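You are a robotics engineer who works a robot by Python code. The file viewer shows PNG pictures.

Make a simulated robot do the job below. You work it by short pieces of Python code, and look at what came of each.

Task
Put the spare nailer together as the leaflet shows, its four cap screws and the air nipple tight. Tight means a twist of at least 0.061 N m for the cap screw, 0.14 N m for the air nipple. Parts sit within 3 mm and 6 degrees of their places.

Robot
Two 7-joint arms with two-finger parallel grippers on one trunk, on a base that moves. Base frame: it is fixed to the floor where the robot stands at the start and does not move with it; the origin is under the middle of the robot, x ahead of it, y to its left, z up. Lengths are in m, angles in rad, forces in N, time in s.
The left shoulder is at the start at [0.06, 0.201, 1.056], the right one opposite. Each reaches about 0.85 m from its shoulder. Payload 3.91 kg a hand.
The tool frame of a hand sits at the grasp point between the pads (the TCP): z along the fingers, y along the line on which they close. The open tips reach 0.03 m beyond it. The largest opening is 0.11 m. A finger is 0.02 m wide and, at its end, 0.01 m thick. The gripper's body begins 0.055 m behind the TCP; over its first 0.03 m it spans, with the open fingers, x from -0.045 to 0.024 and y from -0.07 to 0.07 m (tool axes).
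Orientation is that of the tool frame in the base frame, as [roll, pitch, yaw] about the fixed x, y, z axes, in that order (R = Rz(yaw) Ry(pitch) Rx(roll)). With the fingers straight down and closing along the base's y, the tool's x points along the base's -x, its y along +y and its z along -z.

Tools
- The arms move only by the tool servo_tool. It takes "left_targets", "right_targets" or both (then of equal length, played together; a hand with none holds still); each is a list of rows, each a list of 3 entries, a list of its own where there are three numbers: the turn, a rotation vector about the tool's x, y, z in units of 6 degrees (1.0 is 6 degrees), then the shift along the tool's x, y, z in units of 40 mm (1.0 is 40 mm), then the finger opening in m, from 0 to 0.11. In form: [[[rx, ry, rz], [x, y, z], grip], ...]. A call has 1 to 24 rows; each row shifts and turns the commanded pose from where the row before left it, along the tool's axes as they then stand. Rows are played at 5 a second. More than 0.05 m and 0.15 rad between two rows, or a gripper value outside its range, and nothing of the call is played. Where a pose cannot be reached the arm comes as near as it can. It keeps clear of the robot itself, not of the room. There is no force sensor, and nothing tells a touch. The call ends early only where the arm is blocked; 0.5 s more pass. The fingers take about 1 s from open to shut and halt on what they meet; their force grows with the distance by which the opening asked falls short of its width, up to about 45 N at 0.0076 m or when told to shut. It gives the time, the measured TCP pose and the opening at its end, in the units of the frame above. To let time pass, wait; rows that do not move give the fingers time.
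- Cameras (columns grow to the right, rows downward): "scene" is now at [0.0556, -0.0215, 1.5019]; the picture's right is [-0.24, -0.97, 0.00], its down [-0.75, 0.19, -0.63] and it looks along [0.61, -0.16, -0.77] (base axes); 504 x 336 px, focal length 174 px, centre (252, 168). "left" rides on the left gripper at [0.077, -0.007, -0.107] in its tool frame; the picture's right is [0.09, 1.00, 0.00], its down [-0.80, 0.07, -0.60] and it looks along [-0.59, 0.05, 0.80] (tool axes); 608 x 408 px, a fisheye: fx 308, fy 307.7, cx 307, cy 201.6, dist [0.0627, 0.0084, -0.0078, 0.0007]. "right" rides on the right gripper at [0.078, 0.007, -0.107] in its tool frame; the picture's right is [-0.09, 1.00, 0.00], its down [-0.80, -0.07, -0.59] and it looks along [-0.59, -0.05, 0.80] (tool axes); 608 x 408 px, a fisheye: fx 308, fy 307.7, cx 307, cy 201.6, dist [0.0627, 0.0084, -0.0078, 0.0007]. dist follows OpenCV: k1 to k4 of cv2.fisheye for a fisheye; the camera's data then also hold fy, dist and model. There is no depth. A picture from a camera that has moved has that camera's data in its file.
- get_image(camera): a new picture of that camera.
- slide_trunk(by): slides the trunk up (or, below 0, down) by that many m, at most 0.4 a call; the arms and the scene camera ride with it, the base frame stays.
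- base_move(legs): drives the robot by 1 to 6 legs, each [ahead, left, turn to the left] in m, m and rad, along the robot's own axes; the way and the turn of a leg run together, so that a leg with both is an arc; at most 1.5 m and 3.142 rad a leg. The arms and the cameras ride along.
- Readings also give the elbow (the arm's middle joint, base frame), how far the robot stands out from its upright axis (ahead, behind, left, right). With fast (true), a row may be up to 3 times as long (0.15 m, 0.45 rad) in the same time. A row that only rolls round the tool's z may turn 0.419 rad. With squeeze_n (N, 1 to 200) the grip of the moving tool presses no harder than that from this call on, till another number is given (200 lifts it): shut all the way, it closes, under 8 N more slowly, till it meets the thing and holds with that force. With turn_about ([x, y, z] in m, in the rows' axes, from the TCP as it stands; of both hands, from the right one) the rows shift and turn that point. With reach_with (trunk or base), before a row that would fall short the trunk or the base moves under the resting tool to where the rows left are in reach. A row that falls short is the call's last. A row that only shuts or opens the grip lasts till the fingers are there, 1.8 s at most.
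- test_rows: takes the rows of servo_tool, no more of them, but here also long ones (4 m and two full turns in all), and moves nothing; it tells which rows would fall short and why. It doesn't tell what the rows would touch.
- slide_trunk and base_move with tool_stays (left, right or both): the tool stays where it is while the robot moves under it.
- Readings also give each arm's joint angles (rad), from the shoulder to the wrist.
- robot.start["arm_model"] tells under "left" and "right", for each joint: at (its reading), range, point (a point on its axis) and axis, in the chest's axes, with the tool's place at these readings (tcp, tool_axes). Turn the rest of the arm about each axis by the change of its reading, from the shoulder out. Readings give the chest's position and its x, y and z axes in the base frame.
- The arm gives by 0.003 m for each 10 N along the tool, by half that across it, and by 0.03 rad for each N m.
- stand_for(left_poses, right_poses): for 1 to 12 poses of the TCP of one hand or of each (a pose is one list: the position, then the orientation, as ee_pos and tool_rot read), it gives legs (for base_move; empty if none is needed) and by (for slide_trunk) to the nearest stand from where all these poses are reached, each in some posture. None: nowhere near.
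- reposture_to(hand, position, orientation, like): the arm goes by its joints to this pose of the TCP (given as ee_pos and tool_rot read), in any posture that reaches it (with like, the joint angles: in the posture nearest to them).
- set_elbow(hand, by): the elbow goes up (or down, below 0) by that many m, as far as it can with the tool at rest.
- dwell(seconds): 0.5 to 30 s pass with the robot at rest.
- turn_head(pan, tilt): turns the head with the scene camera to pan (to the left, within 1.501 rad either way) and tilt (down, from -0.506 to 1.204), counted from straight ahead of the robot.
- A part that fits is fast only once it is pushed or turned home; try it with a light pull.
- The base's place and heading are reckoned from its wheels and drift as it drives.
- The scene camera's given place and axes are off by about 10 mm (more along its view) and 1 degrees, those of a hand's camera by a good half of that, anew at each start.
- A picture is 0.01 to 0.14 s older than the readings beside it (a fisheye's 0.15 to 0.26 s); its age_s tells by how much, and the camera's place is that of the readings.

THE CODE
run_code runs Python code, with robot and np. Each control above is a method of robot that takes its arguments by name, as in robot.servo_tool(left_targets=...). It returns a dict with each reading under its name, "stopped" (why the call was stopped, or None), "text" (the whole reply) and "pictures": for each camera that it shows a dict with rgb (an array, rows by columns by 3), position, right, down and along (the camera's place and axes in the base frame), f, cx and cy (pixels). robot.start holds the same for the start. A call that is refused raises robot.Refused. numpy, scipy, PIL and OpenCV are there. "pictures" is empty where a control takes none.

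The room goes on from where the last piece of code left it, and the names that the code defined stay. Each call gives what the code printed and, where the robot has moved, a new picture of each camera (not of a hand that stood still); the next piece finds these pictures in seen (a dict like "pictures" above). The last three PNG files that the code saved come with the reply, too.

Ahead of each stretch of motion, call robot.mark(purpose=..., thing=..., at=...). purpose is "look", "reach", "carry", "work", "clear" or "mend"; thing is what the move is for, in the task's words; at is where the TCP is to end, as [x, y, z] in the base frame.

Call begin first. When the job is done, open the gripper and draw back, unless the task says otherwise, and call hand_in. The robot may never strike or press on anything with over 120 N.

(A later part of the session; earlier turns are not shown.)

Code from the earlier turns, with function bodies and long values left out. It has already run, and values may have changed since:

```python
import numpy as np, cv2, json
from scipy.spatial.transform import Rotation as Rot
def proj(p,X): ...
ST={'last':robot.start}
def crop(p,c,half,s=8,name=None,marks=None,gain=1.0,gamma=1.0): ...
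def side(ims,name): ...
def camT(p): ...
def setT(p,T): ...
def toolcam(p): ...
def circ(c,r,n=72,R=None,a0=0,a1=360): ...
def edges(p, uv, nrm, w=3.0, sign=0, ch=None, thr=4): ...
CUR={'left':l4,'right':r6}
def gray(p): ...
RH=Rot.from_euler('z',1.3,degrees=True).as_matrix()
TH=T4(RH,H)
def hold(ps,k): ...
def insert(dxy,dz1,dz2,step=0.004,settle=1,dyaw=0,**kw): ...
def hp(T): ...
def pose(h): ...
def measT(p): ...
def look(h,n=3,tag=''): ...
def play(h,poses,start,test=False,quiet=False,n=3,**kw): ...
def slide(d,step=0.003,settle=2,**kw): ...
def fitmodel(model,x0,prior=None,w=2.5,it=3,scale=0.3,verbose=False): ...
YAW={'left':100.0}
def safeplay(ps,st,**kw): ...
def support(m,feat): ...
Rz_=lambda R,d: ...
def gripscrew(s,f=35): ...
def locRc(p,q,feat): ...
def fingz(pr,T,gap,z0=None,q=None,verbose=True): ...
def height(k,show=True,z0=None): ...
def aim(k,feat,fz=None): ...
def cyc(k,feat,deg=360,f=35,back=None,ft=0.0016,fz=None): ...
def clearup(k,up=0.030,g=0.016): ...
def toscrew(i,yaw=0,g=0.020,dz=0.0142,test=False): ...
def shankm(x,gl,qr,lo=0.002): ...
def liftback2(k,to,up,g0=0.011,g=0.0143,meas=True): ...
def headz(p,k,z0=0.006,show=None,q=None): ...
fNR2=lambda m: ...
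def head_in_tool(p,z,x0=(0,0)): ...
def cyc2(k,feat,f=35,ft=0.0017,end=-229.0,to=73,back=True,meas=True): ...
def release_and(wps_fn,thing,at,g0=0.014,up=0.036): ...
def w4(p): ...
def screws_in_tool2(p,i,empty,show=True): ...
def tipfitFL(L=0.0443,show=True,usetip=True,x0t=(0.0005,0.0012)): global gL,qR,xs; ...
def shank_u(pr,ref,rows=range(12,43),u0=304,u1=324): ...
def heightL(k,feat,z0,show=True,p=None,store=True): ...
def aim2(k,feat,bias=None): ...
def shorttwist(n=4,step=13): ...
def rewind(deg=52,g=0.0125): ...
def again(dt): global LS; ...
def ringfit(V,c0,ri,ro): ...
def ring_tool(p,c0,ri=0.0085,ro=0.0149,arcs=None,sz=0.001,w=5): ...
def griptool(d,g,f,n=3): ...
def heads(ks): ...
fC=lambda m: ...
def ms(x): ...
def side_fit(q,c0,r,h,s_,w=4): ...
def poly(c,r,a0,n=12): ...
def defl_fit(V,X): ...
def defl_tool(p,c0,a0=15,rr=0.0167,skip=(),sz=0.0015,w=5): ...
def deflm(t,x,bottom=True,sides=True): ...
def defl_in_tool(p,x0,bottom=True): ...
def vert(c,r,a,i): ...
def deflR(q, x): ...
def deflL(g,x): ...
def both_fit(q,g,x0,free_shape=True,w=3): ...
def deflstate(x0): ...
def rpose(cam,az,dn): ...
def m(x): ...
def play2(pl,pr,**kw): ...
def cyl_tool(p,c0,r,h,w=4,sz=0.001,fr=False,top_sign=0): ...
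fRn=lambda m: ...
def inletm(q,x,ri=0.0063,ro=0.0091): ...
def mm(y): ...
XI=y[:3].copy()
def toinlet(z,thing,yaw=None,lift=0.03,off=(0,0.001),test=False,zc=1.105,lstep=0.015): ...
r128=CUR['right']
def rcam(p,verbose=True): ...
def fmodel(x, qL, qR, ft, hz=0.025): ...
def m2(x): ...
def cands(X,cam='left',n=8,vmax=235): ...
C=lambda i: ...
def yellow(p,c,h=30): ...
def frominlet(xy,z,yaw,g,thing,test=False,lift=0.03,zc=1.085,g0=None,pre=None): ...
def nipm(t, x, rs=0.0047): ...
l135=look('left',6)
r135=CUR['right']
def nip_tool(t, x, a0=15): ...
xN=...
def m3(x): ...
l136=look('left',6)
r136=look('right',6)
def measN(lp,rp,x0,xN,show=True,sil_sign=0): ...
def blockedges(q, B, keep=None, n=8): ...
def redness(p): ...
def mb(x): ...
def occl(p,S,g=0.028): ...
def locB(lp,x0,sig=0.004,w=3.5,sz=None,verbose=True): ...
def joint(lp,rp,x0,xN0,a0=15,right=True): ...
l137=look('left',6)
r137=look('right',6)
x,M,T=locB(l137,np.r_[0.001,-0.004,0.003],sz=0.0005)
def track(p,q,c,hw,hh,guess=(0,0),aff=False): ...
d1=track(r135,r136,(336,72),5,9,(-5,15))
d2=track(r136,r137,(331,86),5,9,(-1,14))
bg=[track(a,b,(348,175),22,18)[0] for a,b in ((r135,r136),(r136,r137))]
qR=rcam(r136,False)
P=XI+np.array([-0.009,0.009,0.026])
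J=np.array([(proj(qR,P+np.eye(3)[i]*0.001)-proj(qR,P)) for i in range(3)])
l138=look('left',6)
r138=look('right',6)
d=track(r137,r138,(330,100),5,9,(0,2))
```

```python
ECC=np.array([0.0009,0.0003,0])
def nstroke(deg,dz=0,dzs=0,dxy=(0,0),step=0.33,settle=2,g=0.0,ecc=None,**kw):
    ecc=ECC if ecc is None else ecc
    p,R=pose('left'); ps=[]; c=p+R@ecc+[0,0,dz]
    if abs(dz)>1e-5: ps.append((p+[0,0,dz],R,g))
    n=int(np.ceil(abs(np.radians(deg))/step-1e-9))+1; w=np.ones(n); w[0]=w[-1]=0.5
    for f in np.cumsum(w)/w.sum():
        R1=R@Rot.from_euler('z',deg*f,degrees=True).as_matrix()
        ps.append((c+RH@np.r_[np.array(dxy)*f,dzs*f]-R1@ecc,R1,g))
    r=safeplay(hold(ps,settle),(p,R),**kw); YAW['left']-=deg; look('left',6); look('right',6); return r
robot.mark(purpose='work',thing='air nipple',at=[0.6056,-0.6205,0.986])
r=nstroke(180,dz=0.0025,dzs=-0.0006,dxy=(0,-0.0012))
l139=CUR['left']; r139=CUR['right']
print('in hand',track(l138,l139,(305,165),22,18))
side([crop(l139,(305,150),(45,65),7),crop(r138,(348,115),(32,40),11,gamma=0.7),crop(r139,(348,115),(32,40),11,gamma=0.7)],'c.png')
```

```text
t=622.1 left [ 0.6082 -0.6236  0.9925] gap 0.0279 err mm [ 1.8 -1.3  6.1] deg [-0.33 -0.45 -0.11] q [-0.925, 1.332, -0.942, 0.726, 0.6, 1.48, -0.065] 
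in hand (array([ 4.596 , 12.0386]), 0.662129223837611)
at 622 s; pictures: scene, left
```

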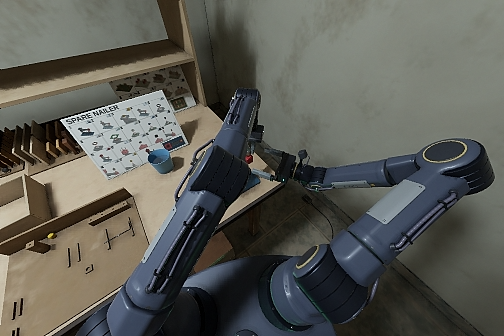

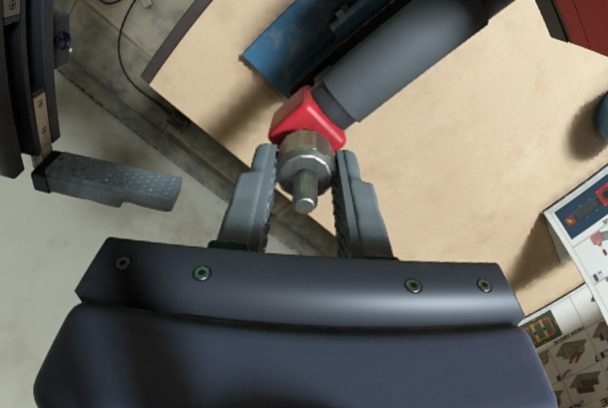

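View /workdir/runs/start0/c.png

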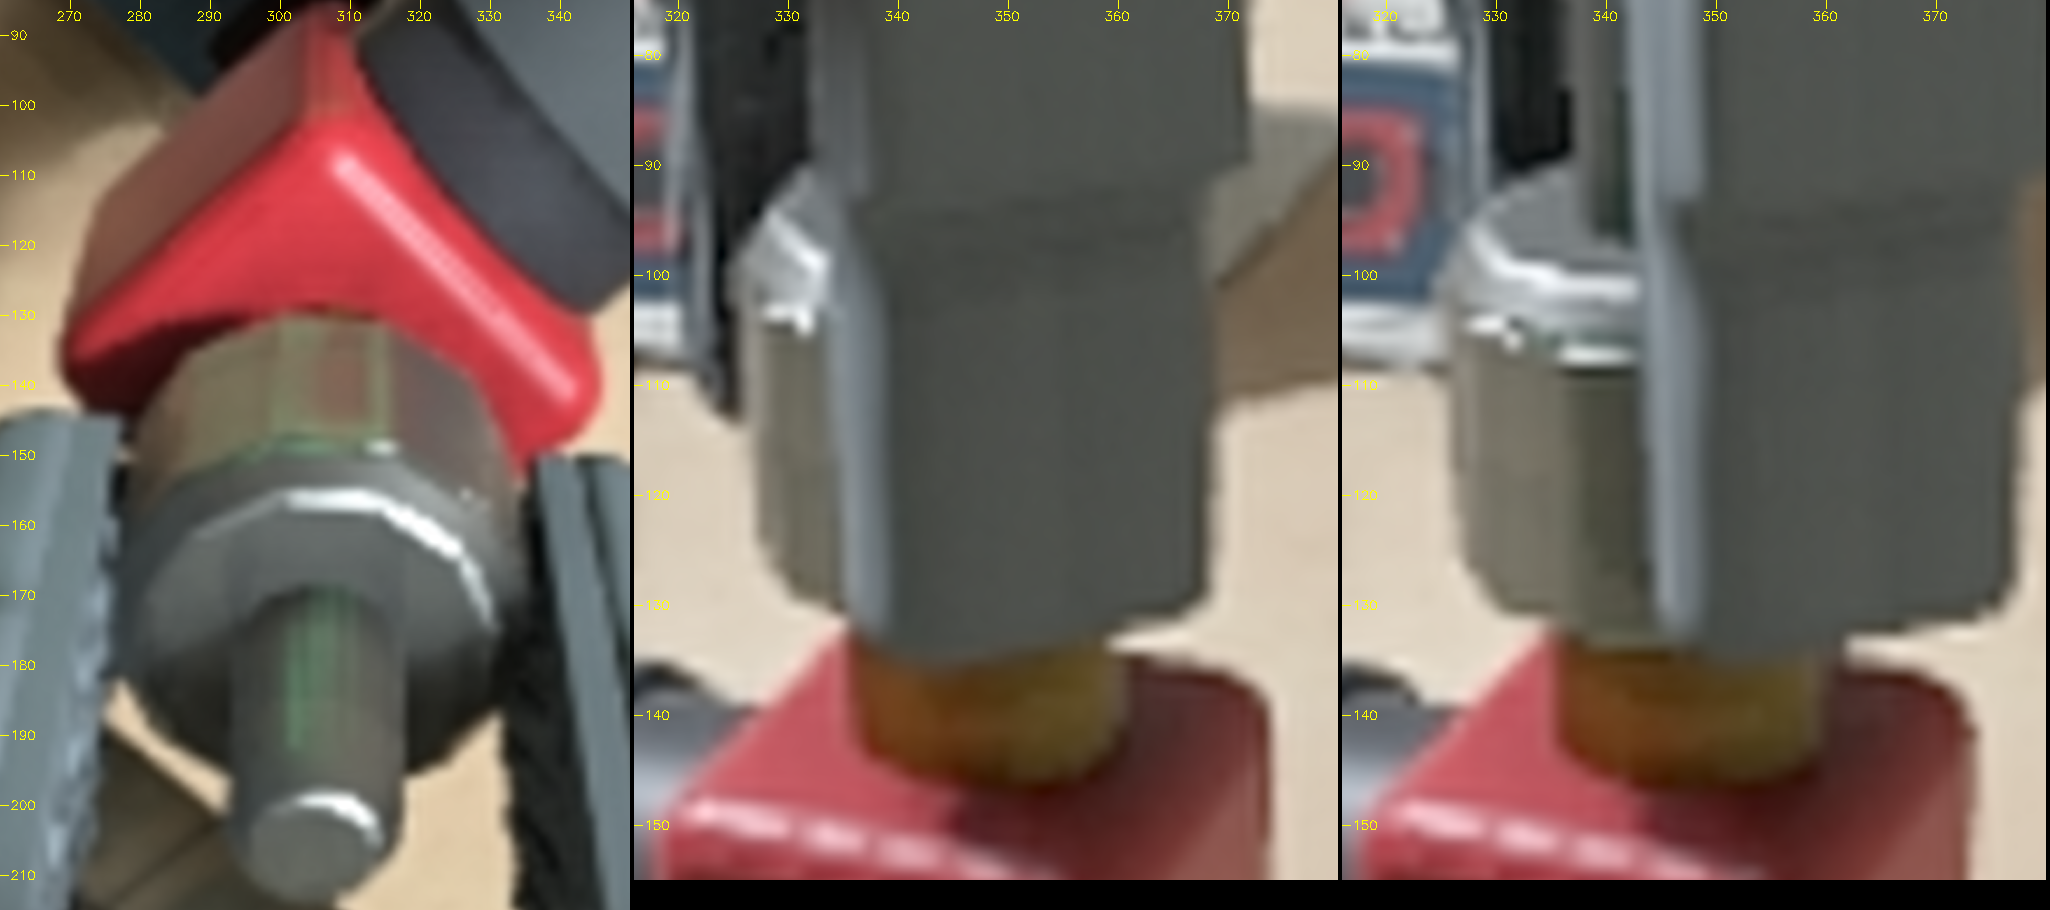

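```python
def nback(deg,tgt,g=0.041,step=0.40,settle=2):
    # open, wind the wrist back (ccw) and move to tgt (rel. to inlet top, head axes)
    p,R=pose('left'); p1=(TH@np.r_[XI+np.array(tgt),1])[:3]
    ps=[(p+(p1-p)*[0,0,0.3],R,g),(p+(p1-p)*[0.3,0.3,0.7],R,g)]; pa=ps[-1][0]
    n=int(np.ceil(abs(np.radians(deg))/step-1e-9))+1; w=np.ones(n); w[0]=w[-1]=0.5
    for f in np.cumsum(w)/w.sum(): ps.append((pa+(p1-pa)*f,R@Rot.from_euler('z',-deg*f,degrees=True).as_matrix(),g))
    r=safeplay(hold(ps,settle),(p,R)); YAW['left']+=deg; look('left',6); look('right',6); return r
print(np.round(hp(CUR['left']['C'])-XI*1e3,2),YAW)
r=nback(150,(0.0003,0.0022,0.0325))
l140=CUR['left']; r140=CUR['right']
side([crop(l140,(305,150),(55,65),7),crop(r140,(348,115),(36,40),11,gamma=0.7)],'a.png')
```

```text
[-0.86  2.34 26.11] {'left': -48}
t=624.6 left [ 0.6055 -0.6235  0.9955] gap 0.0408 err mm [-2.1 -1.   2.7] deg [-0.07 -0.12  0.07] q [-0.979, 1.422, -1.255, 0.723, 0.901, 1.58, 2.471]
at 625 s; pictures: scene, left, a.png
```

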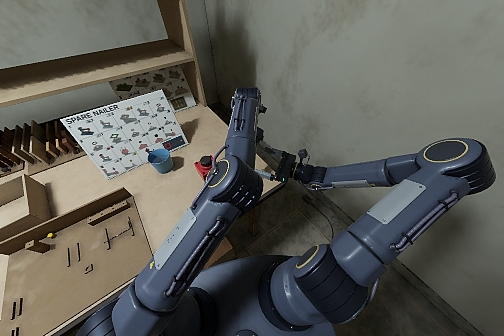

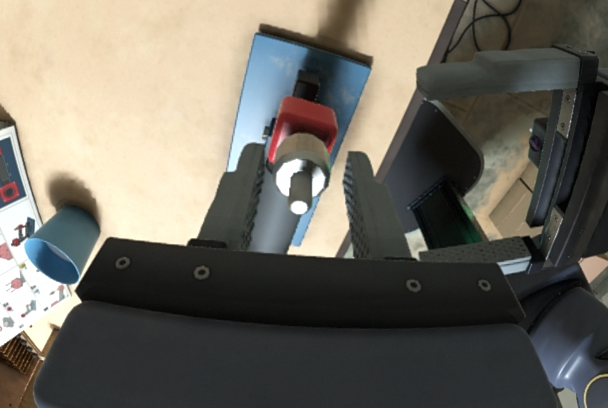

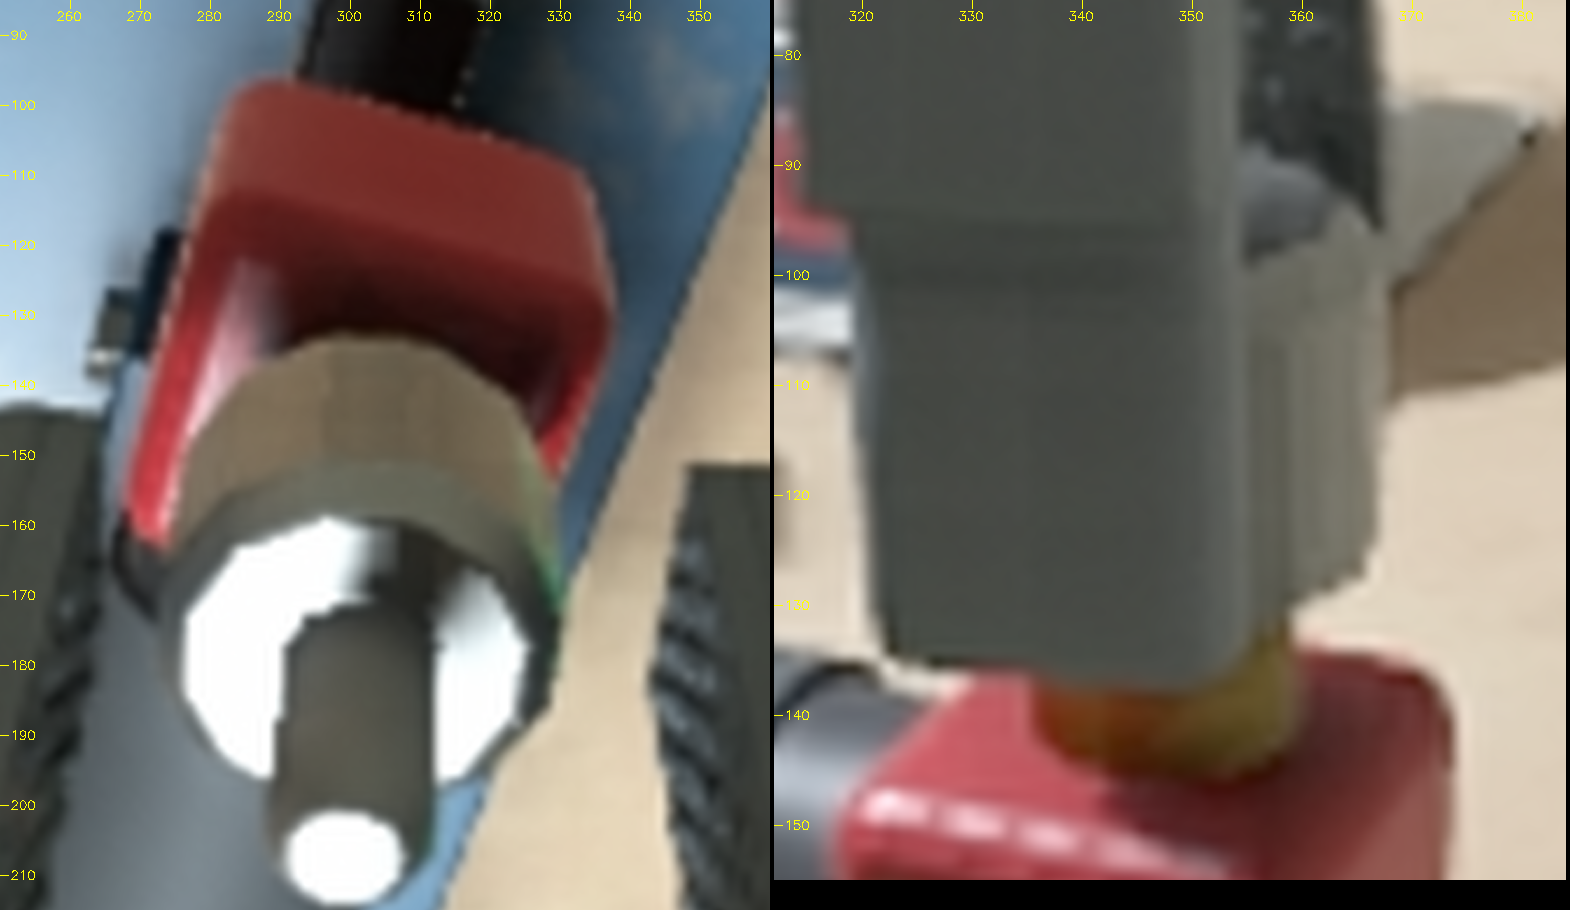

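```python
def ngrip(dt,f=13):
    p,R=pose('left'); p1=p+R@np.array(dt)
    ps=([(p1,R,0.034)] if np.linalg.norm(dt)>0.0003 else [])+[(p1,R,0.0),(p1,R,0.0)]
    return play('left',ps,(p,R),squeeze_n=f,n=6)
r=ngrip((0.0010,-0.0019,-0.001)); l141=CUR['left']; r141=look('right',6)
ECC=np.array([0.0003,0.0,0])
side([crop(l141,(305,150),(55,65),7),crop(r141,(348,115),(36,40),11,gamma=0.7)],'b.png')
```

```text
t=626.3 left [ 0.6063 -0.6229  0.9957] gap 0.0279 err mm [-3.3  0.1  2. ] deg [-0.22  0.24 -0.13] q [-0.965, 1.422, -1.25, 0.707, 0.901, 1.587, 2.471]
at 626 s; pictures: scene, left, b.png
```

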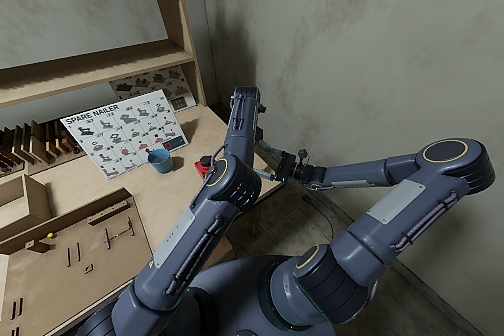

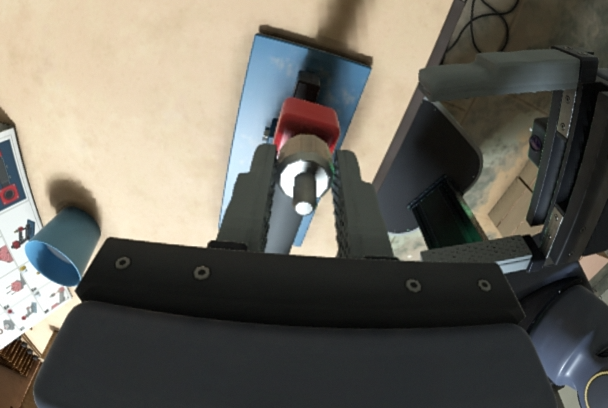

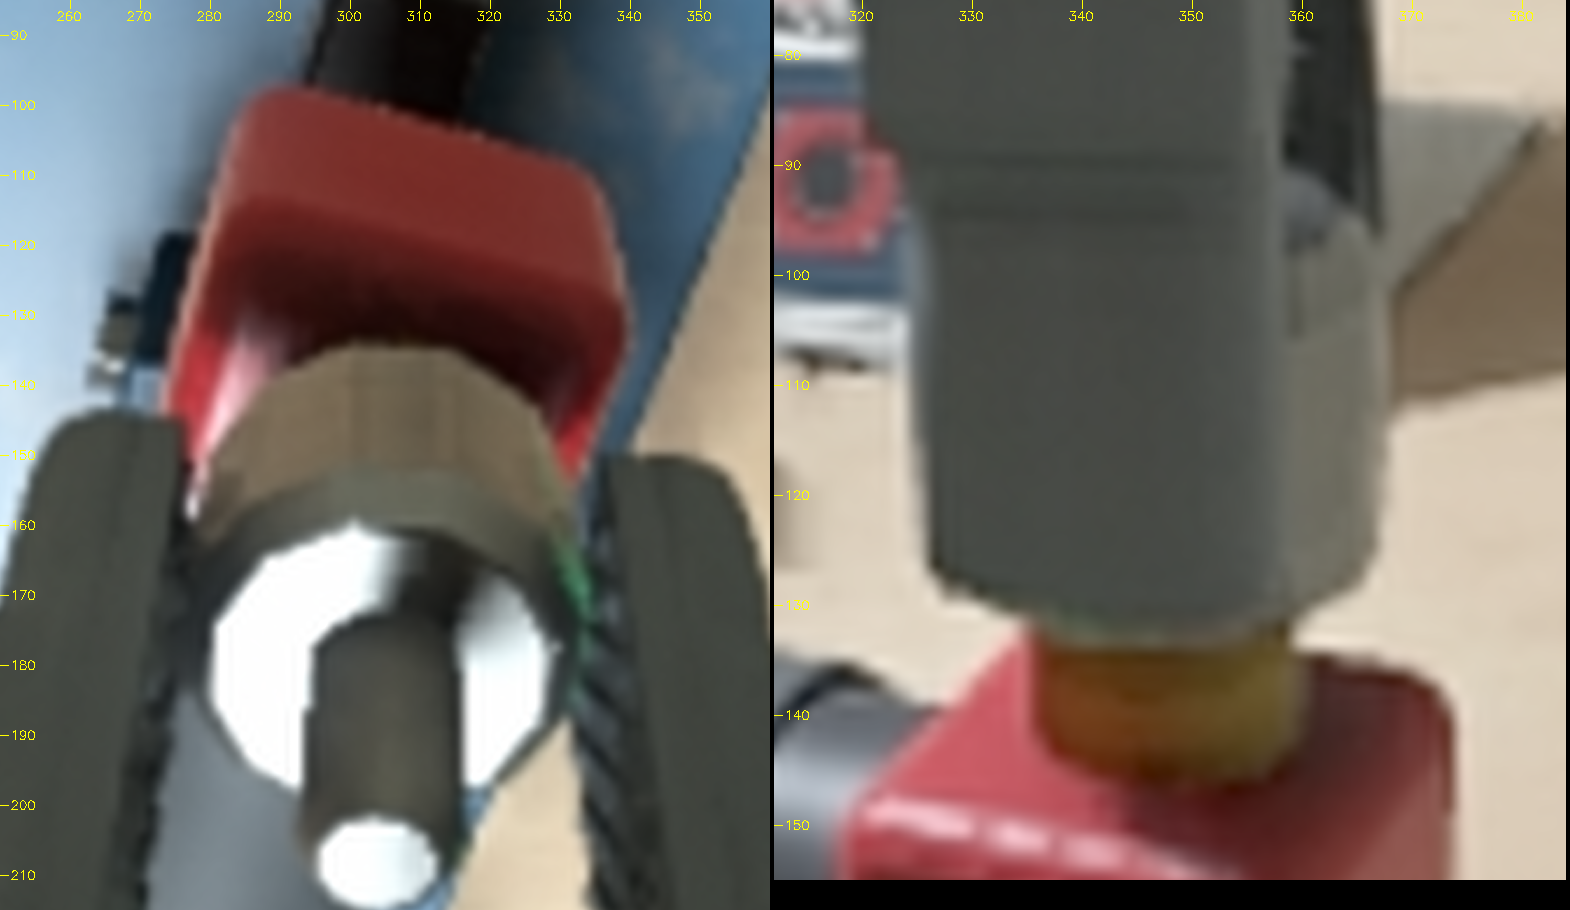

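```python
robot.mark(purpose='work',thing='air nipple',at=[0.6076,-0.6242,0.992])
r=nstroke(300,dzs=-0.0016,dxy=(-0.0018,-0.0012))
l142=CUR['left']; r142=CUR['right']; print(YAW)
side([crop(l142,(305,160),(45,60),7),crop(r141,(348,115),(32,40),11,gamma=0.7),crop(r142,(348,115),(32,40),11,gamma=0.7)],'c.png')
```

```text
t=630.2 left [ 0.6071 -0.6228  0.9943] gap 0.028 err mm [-0.5  1.7  2.2] deg [ 0.18  0.23 -0.08] q [-0.82, 1.25, -0.552, 0.7, 0.23, 1.459, -2.55] 
{'left': -198}
at 630 s; pictures: scene, left
```

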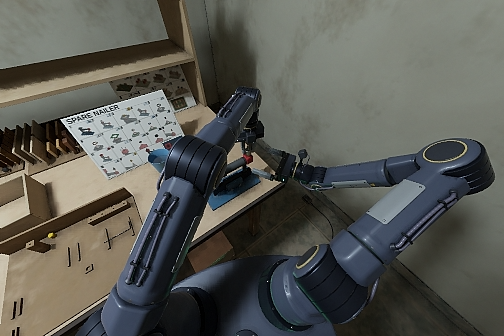

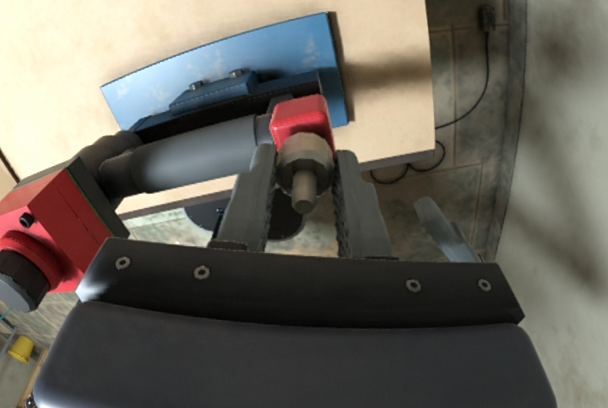

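View /workdir/runs/start0/c.png

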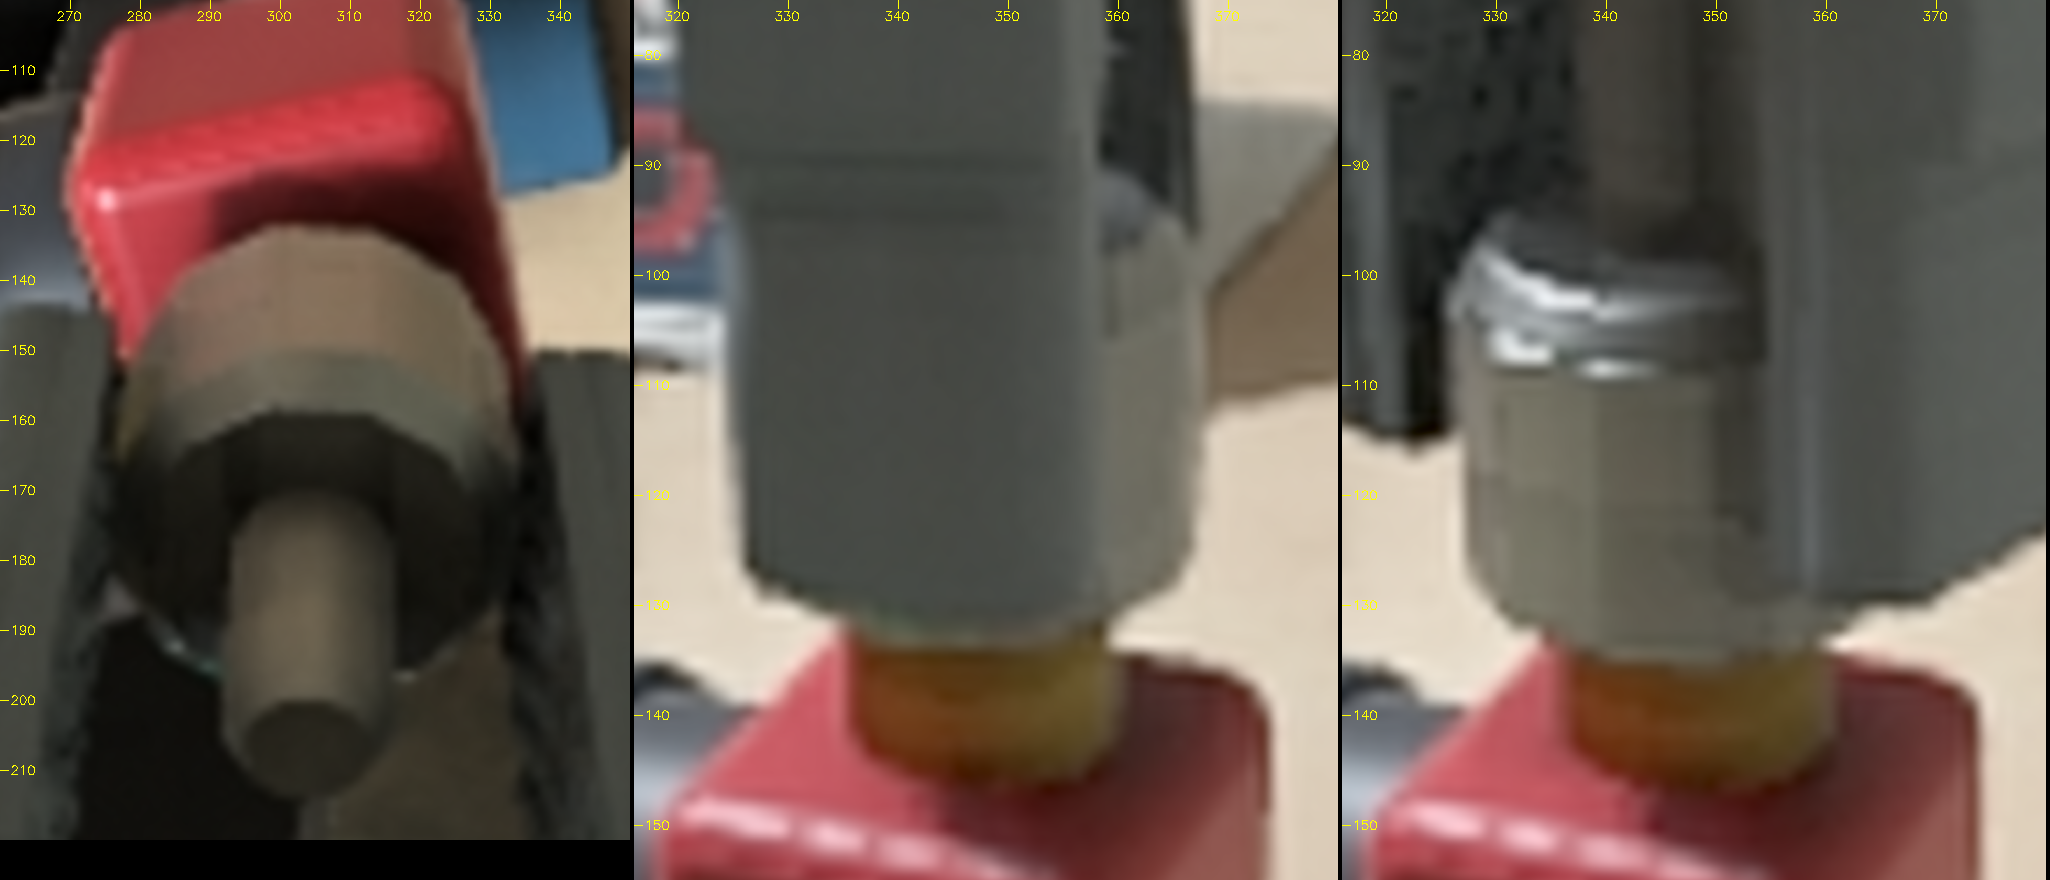

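```python
qR0=rcam(r128,False)
def nheight(rp,z0=-0.005,a=(-28,28)):
    s=track(r128,rp,(348,178),28,20)[0]; q=setT(rp,camT(qR0)); q['cx']=q['cx']+s[0]; q['cy']=q['cy']+s[1]
    aR=np.degrees(np.arctan2(*(q['position']-XI)[1::-1]))
    z=fitmodel(lambda x:[(q,circ(XI+[0,0,x[0]],0.01455,16,a0=aR+a[0],a1=aR+a[1]),dict(ctr=XI+[0,0,x[0]+0.005],sign=1,ch=[0.6,0.1,-0.8],thr=3))],[z0],w=2.5,it=3)[0]
    return round(z*1e3,2)
def nangle(lp,x0=None,show=False):
    t=toolcam(lp); best=None
    n0=np.r_[0.0008,0.0002,0.0135,0.01473,0.01156,0.00206,0.0208,0.0207]
    def md(x):
        b=np.array([x[0],x[1],n0[2]]); out=[]
        for r,dz,idx in ((n0[3],n0[6],(10,11,0)),(n0[3],n0[5],(10,11,0)),(n0[4],0,(9,10,11,0,1))):
            E=poly(b+[0,0,dz],r,15+x[2]*1000); out+=[(t,E[i],dict(ctr=b+[0,0,dz],thr=2)) for i in idx]
        return out
    res=[]
    for a in (-10,0,10):
        x=fitmodel(md,np.r_[n0[:2],a/1000],None,w=3,it=4); s=support(t,lambda m:[(X,o) for _,X,o in md(x)])
        err=0
        for _,X,o in md(x):
            uv=proj(t,X); tg=np.gradient(uv,axis=0); n=np.stack([tg[:,1],-tg[:,0]],1); n/=np.linalg.norm(n,axis=1)[:,None]; e,st=edges(t,uv,n,1.8,0,None,2); err+=np.nansum(np.minimum(np.abs(e),1)**2)+np.isnan(e).sum()*0.3
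        res.append((round(err,2),np.round(x*1e3,2)))
    return min(res,key=lambda r:r[0])
for nm,rp in (('139',r139),('141',r141),('142',r142)): print(nm,nheight(rp),nheight(rp,a=(-35,-10)))
for nm,lp in (('135',l135),('138',l138),('139',l139),('141',l141),('142',l142)): print(nm,nangle(lp))
```

```text
139 -4.08 -4.1
141 -4.04 -4.1
142 -4.99 -4.93
135 (np.float64(5.13), array([2.5 , 0.09, 2.5 ]))
138 (np.float64(4.67), array([ 2.61,  0.13, -0.51]))
139 (np.float64(14.7), array([ 2.33, -0.26, -0.62]))
141 (np.float64(7.52), array([ 0.01, -0.07, -0.87]))
142 (np.float64(4.73), array([ 0.93, -0.  , -3.52]))
at 630 s; pictures: none, as the robot has not moved
```

```python
NH=[(0,-4.05),(300,-4.97)]
r=nback(300,(0.0022,0.0016,0.0326)); l143=CUR['left']; r143=CUR['right']; print(nangle(l143),nheight(r143,a=(20,45)))
side([crop(l143,(305,160),(55,60),7),crop(r143,(348,115),(36,40),11,gamma=0.7)],'a.png')
```

```text
t=634.6 left [ 0.6084 -0.6229  0.9954] gap 0.0413 err mm [-1.1  0.2  2.5] deg [-0.03  0.31 -0.14] q [-0.965, 1.429, -1.264, 0.707, 0.915, 1.59, 2.468] 
(np.float64(8.29), array([ 0.57,  1.47, -2.68])) -5.14
at 635 s; pictures: scene, left, a.png
```

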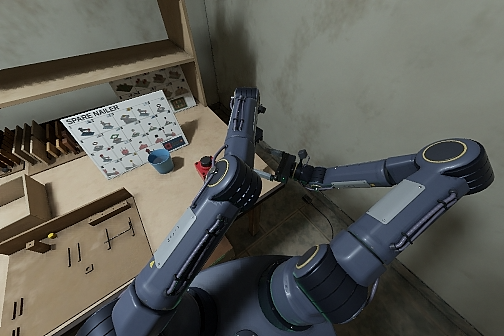

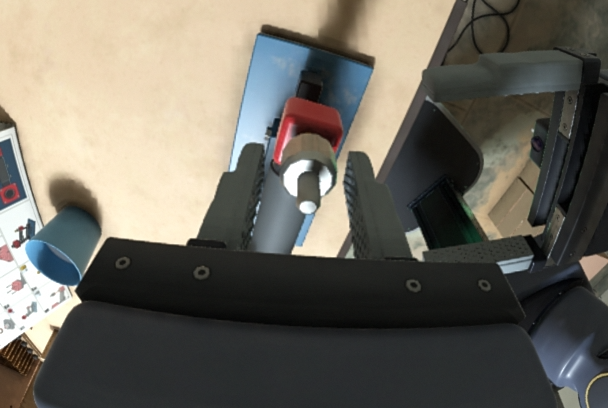

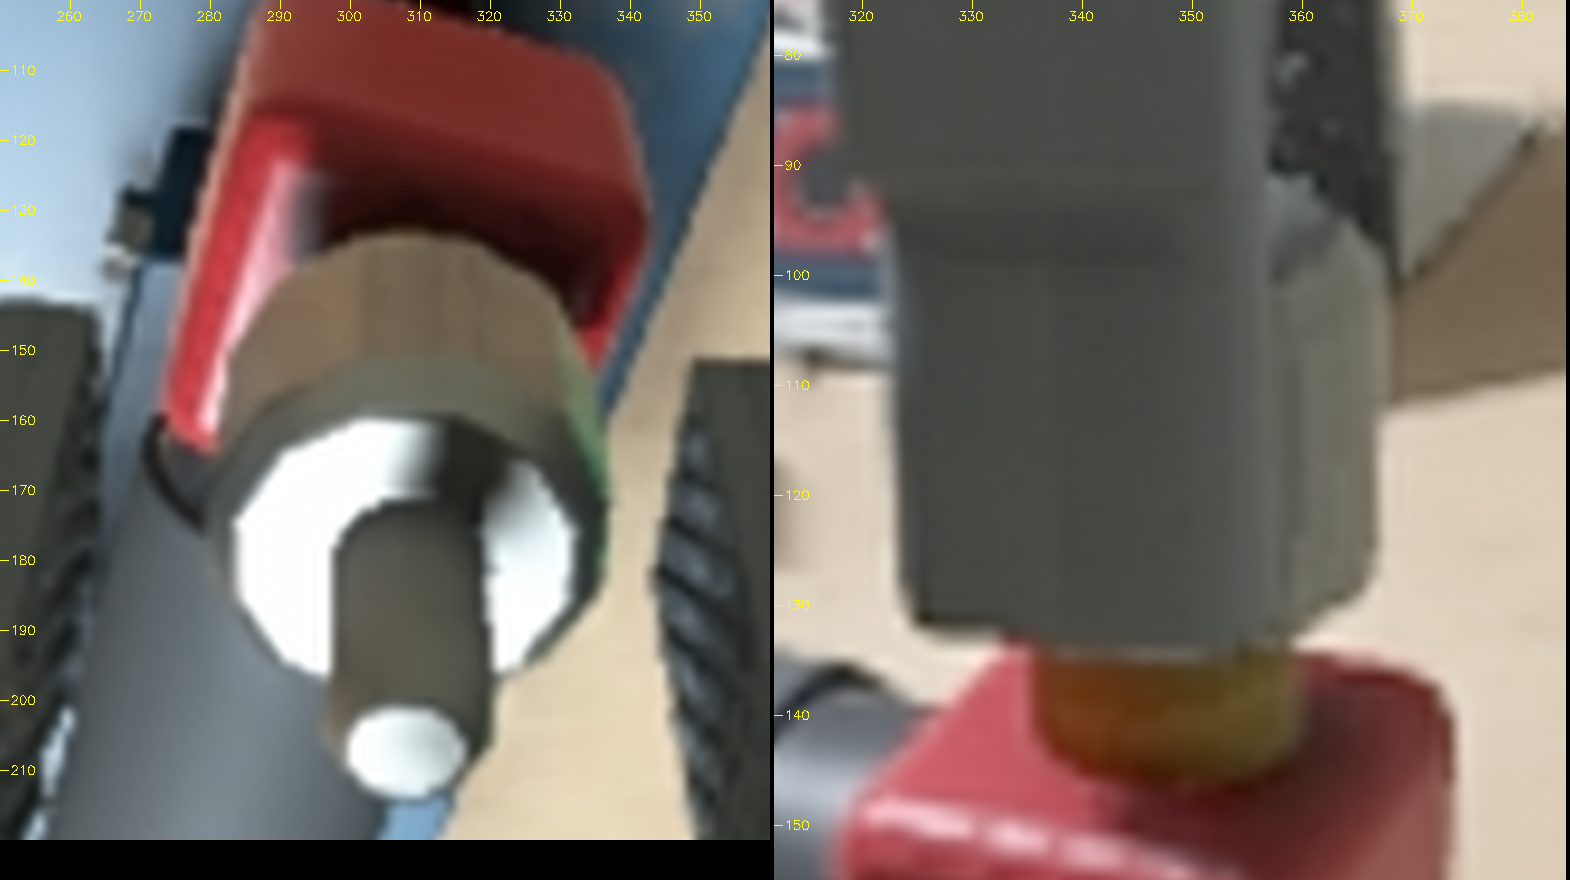

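```python
r=ngrip((0.0003,0.0011,0)); a0=nangle(CUR['left']); print(a0)
robot.mark(purpose='work',thing='air nipple',at=[0.6074,-0.6242,0.992])
r=nstroke(170,dzs=-0.0007,dxy=(-0.0006,-0.0008),settle=1)
l144=CUR['left']; r144=CUR['right']; print(YAW,nangle(l144),nheight(r144,-0.0055),nheight(r144,-0.0055,a=(-35,-10)))
side([crop(l144,(305,160),(45,60),7),crop(r144,(348,115),(32,40),11,gamma=0.7)],'b.png')
```

```text
t=636.1 left [ 0.607  -0.6243  0.9947] gap 0.0283 err mm [-1.5 -0.7  1.8] deg [ 0.09  0.17 -0.12] q [-0.965, 1.433, -1.262, 0.7, 0.911, 1.59, 2.473] 
(np.float64(6.8), array([-0.5 , -0.15, -2.8 ]))
t=638.7 left [ 0.6064 -0.6225  0.9942] gap 0.028 err mm [-1.7  2.4  2. ] deg [ 0.08  0.09 -0.14] q [-0.911, 1.328, -0.909, 0.71, 0.574, 1.494, -0.401] 
{'left': -68} (np.float64(15.05), array([ 1.76, -0.5 ,  0.91])) -5.68 -5.48
at 639 s; pictures: scene, left, b.png
```

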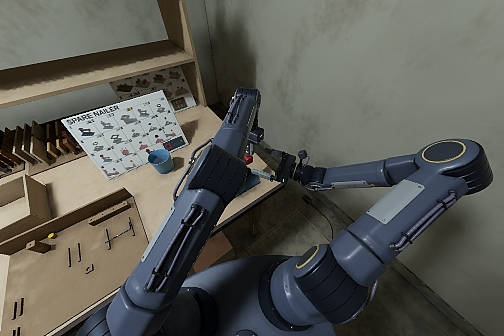

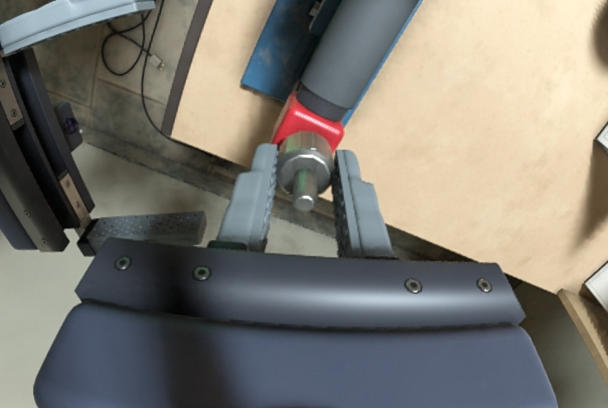

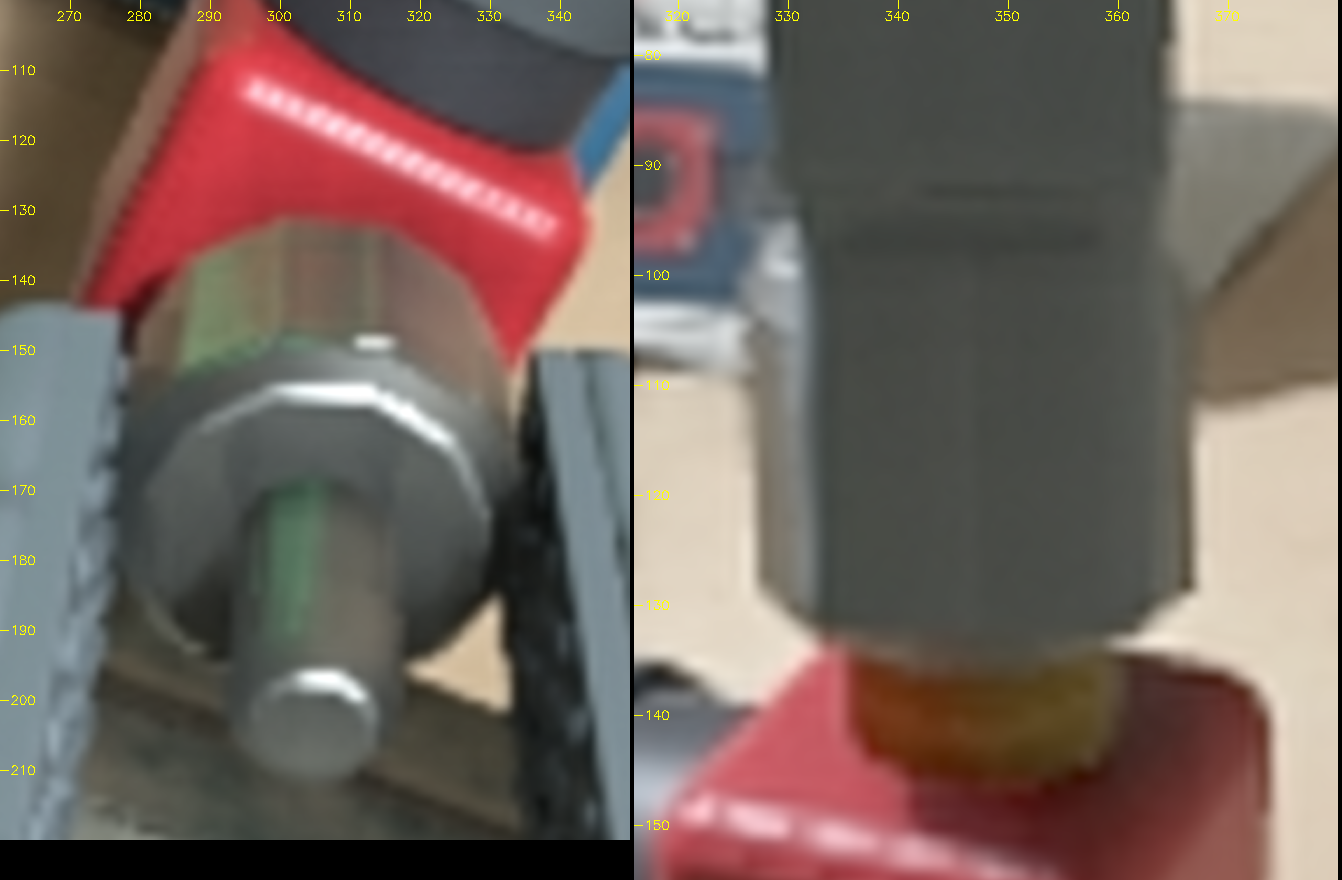

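```python
NH.append((470,-5.6))
r=nstroke(130,dzs=-0.0005,dxy=(-0.0004,0.0008),ecc=np.array([0.0006,0,0]))
l145=CUR['left']; r145=CUR['right']; print(YAW,nangle(l145),nheight(r145,-0.006),nheight(r145,-0.006,a=(-35,-10)))
side([crop(l145,(305,160),(45,60),7),crop(r142,(348,115),(32,40),11,gamma=0.7),crop(r145,(348,115),(32,40),11,gamma=0.7)],'c.png')
```

```text
t=640.8 left [ 0.6067 -0.6216  0.9933] gap 0.0279 err mm [-0.2  1.8  1.7] deg [ 0.33  0.41 -0.32] q [-0.82, 1.248, -0.548, 0.71, 0.229, 1.452, -2.553] 
{'left': -198} (np.float64(4.4), array([ 1.92, -0.02, -0.73])) -6.09 -6.05
at 641 s; pictures: scene, left
```

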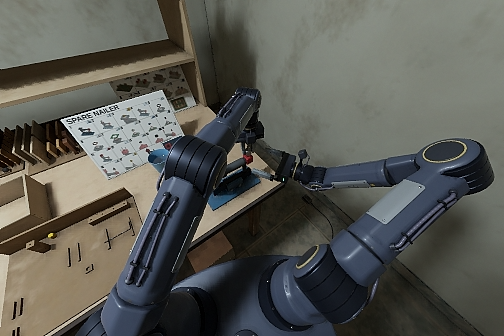

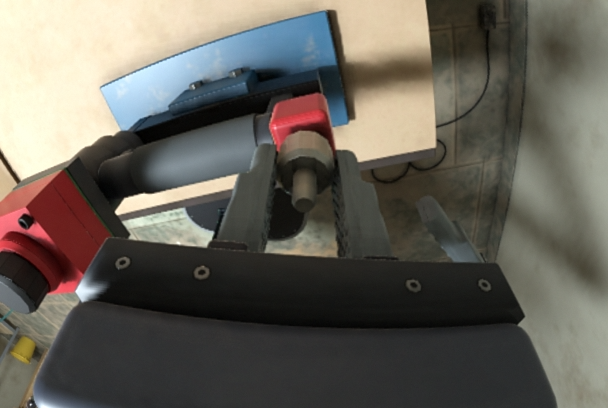

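```python
NH.append((600,-6.07))
def ncycle(deg=300,f=13,split=None):
    h=NH[-1][1]
    nback(102-YAW['left'],(0.0014,0.0017,0.0326+(h+4.97)/1000),settle=1); e,a=nangle(CUR['left']); print('open',e,a)
    d=np.r_[np.clip(a[:2]/1000*0.7,-0.002,0.002),0]; 
    if np.linalg.norm(d)<0.0007: d=d*0
    ngrip(d,f); print('shut',nangle(CUR['left']))
    robot.mark(purpose='work',thing='air nipple',at=[0.6070,-0.6235,float(pose('left')[0][2]-0.001)])
    for k in (split or [deg]):
        r=nstroke(k,dzs=-0.0013*k/360,dxy=(-0.0008*k/300,-0.0003*k/300),settle=2)
        h1=nheight(CUR['right'],(NH[-1][1]-1.0*k/360)/1000); e,a=nangle(CUR['left']); print('turned',k,'height',h1,'drop',round(NH[-1][1]-h1,2),'expected',round(1.28*k/360,2),'in hand',e,a,'gap',r['left_finger_gap'])
        NH.append((NH[-1][0]+k,h1))
    return r
r=ncycle(); l146=CUR['left']; r146=CUR['right']
side([crop(l146,(305,160),(45,60),7),crop(r145,(348,115),(32,40),11,gamma=0.7),crop(r146,(348,115),(32,40),11,gamma=0.7)],'a.png')
```

```text
t=645.1 left [ 0.6095 -0.6238  0.9937] gap 0.0411 err mm [ 0.8 -0.9  1.9] deg [ 0.12  0.24 -0.01] q [-0.963, 1.433, -1.26, 0.705, 0.911, 1.585, 2.471] 
open 6.44 [0.23 1.31 0.18]
t=647.3 left [ 0.6075 -0.6235  0.9927] gap 0.0278 err mm [-0.3 -0.2  0.9] deg [-0.04  0.21 -0.18] q [-0.969, 1.431, -1.257, 0.714, 0.911, 1.58, 2.468] 
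shut (np.float64(7.37), array([-0.13, -0.19, -1.55]))
t=651.2 left [ 0.6077 -0.6226  0.9922] gap 0.0286 err mm [0.8 1.2 1.5] deg [-0.12 -0.21 -0.13] q [-0.827, 1.243, -0.557, 0.724, 0.232, 1.436, -2.555] 
turned 300 height -7.13 drop 1.06 expected 1.07 in hand 3.1 [ 0.37  0.03 -9.21] gap 0.0286
at 651 s; pictures: scene
```

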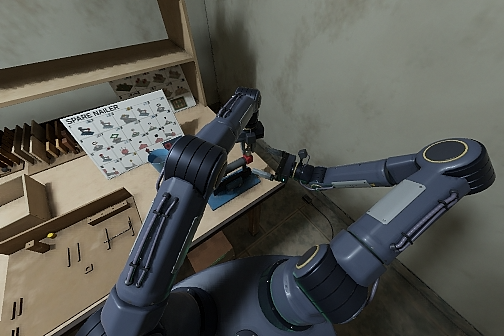

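View /workdir/runs/start0/a.png

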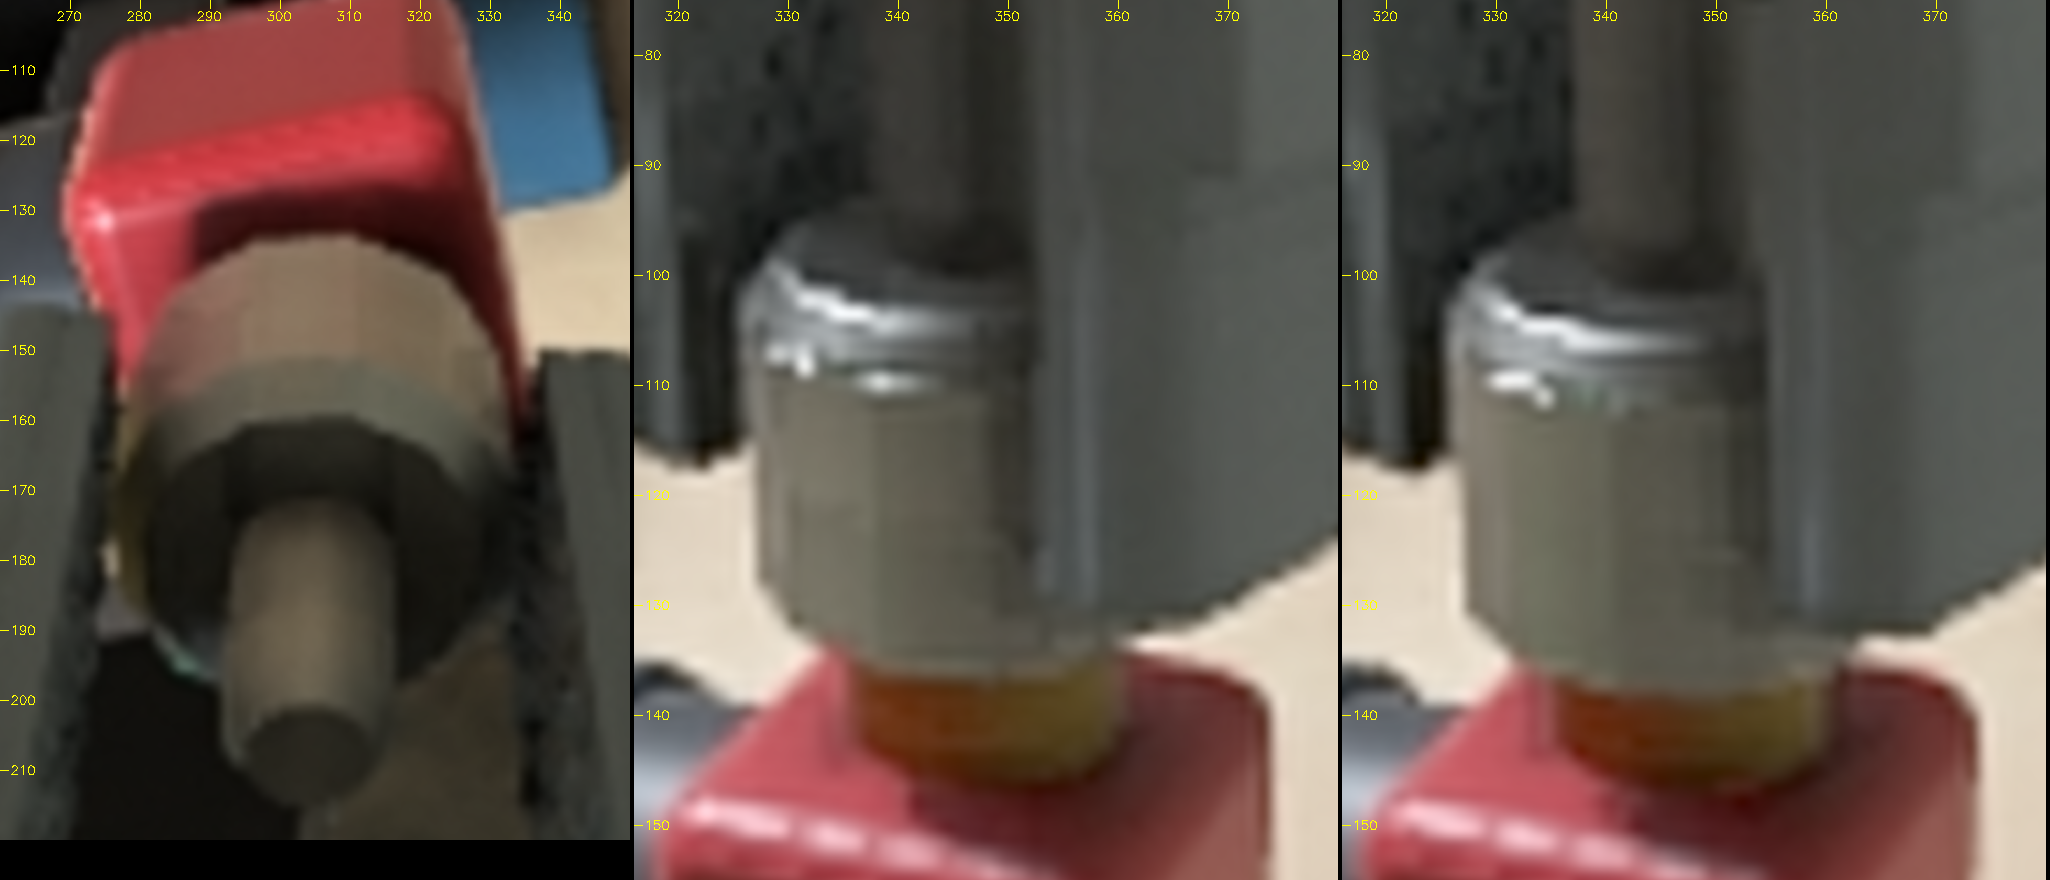

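```python
def ntwist(deg,f):
    p,R=pose('left'); n=int(np.ceil(deg/10))
    r=play('left',[(p,Rz_(R,deg*(i+1)/n),0.0) for i in range(n)],(p,R),squeeze_n=f,n=6); YAW['left']-=deg; look('right',6)
    print('yaw',YAW['left'],'in hand',nangle(CUR['left']),'height',nheight(CUR['right'],NH[-1][1]/1000)); return r
robot.mark(purpose='work',thing='air nipple',at=[0.6070,-0.6235,0.991])
r=ntwist(12,22); l147=CUR['left']; r147=CUR['right']
r=ntwist(12,22); l148=CUR['left']; r148=CUR['right']
side([crop(p_,(347,120),(28,28),11,gamma=0.7) for p_ in (r146,r147,r148)],'b.png')
side([crop(p_,(305,165),(35,40),9,gamma=0.7) for p_ in (l146,l147,l148)],'c.png')
```

```text
t=652.0 left [ 0.6079 -0.6229  0.9922] gap 0.0284 err mm [1.  1.  1.5] deg [ 0.08 -0.09  0.24] q [-0.812, 1.241, -0.515, 0.712, 0.192, 1.443, -2.742] 
yaw -210 in hand (np.float64(4.55), array([  0.52,   0.18, -16.43])) height -7.15
t=652.7 left [ 0.6076 -0.6231  0.9922] gap 0.0277 err mm [0.7 0.7 1.5] deg [-0.06 -0.1   0.24] q [-0.813, 1.237, -0.511, 0.721, 0.19, 1.433, -2.95] 
yaw -222 in hand (np.float64(2.77), array([0.43, 0.05, 0.1 ])) height -7.07
at 653 s; pictures: scene, left, b.png, c.png
```

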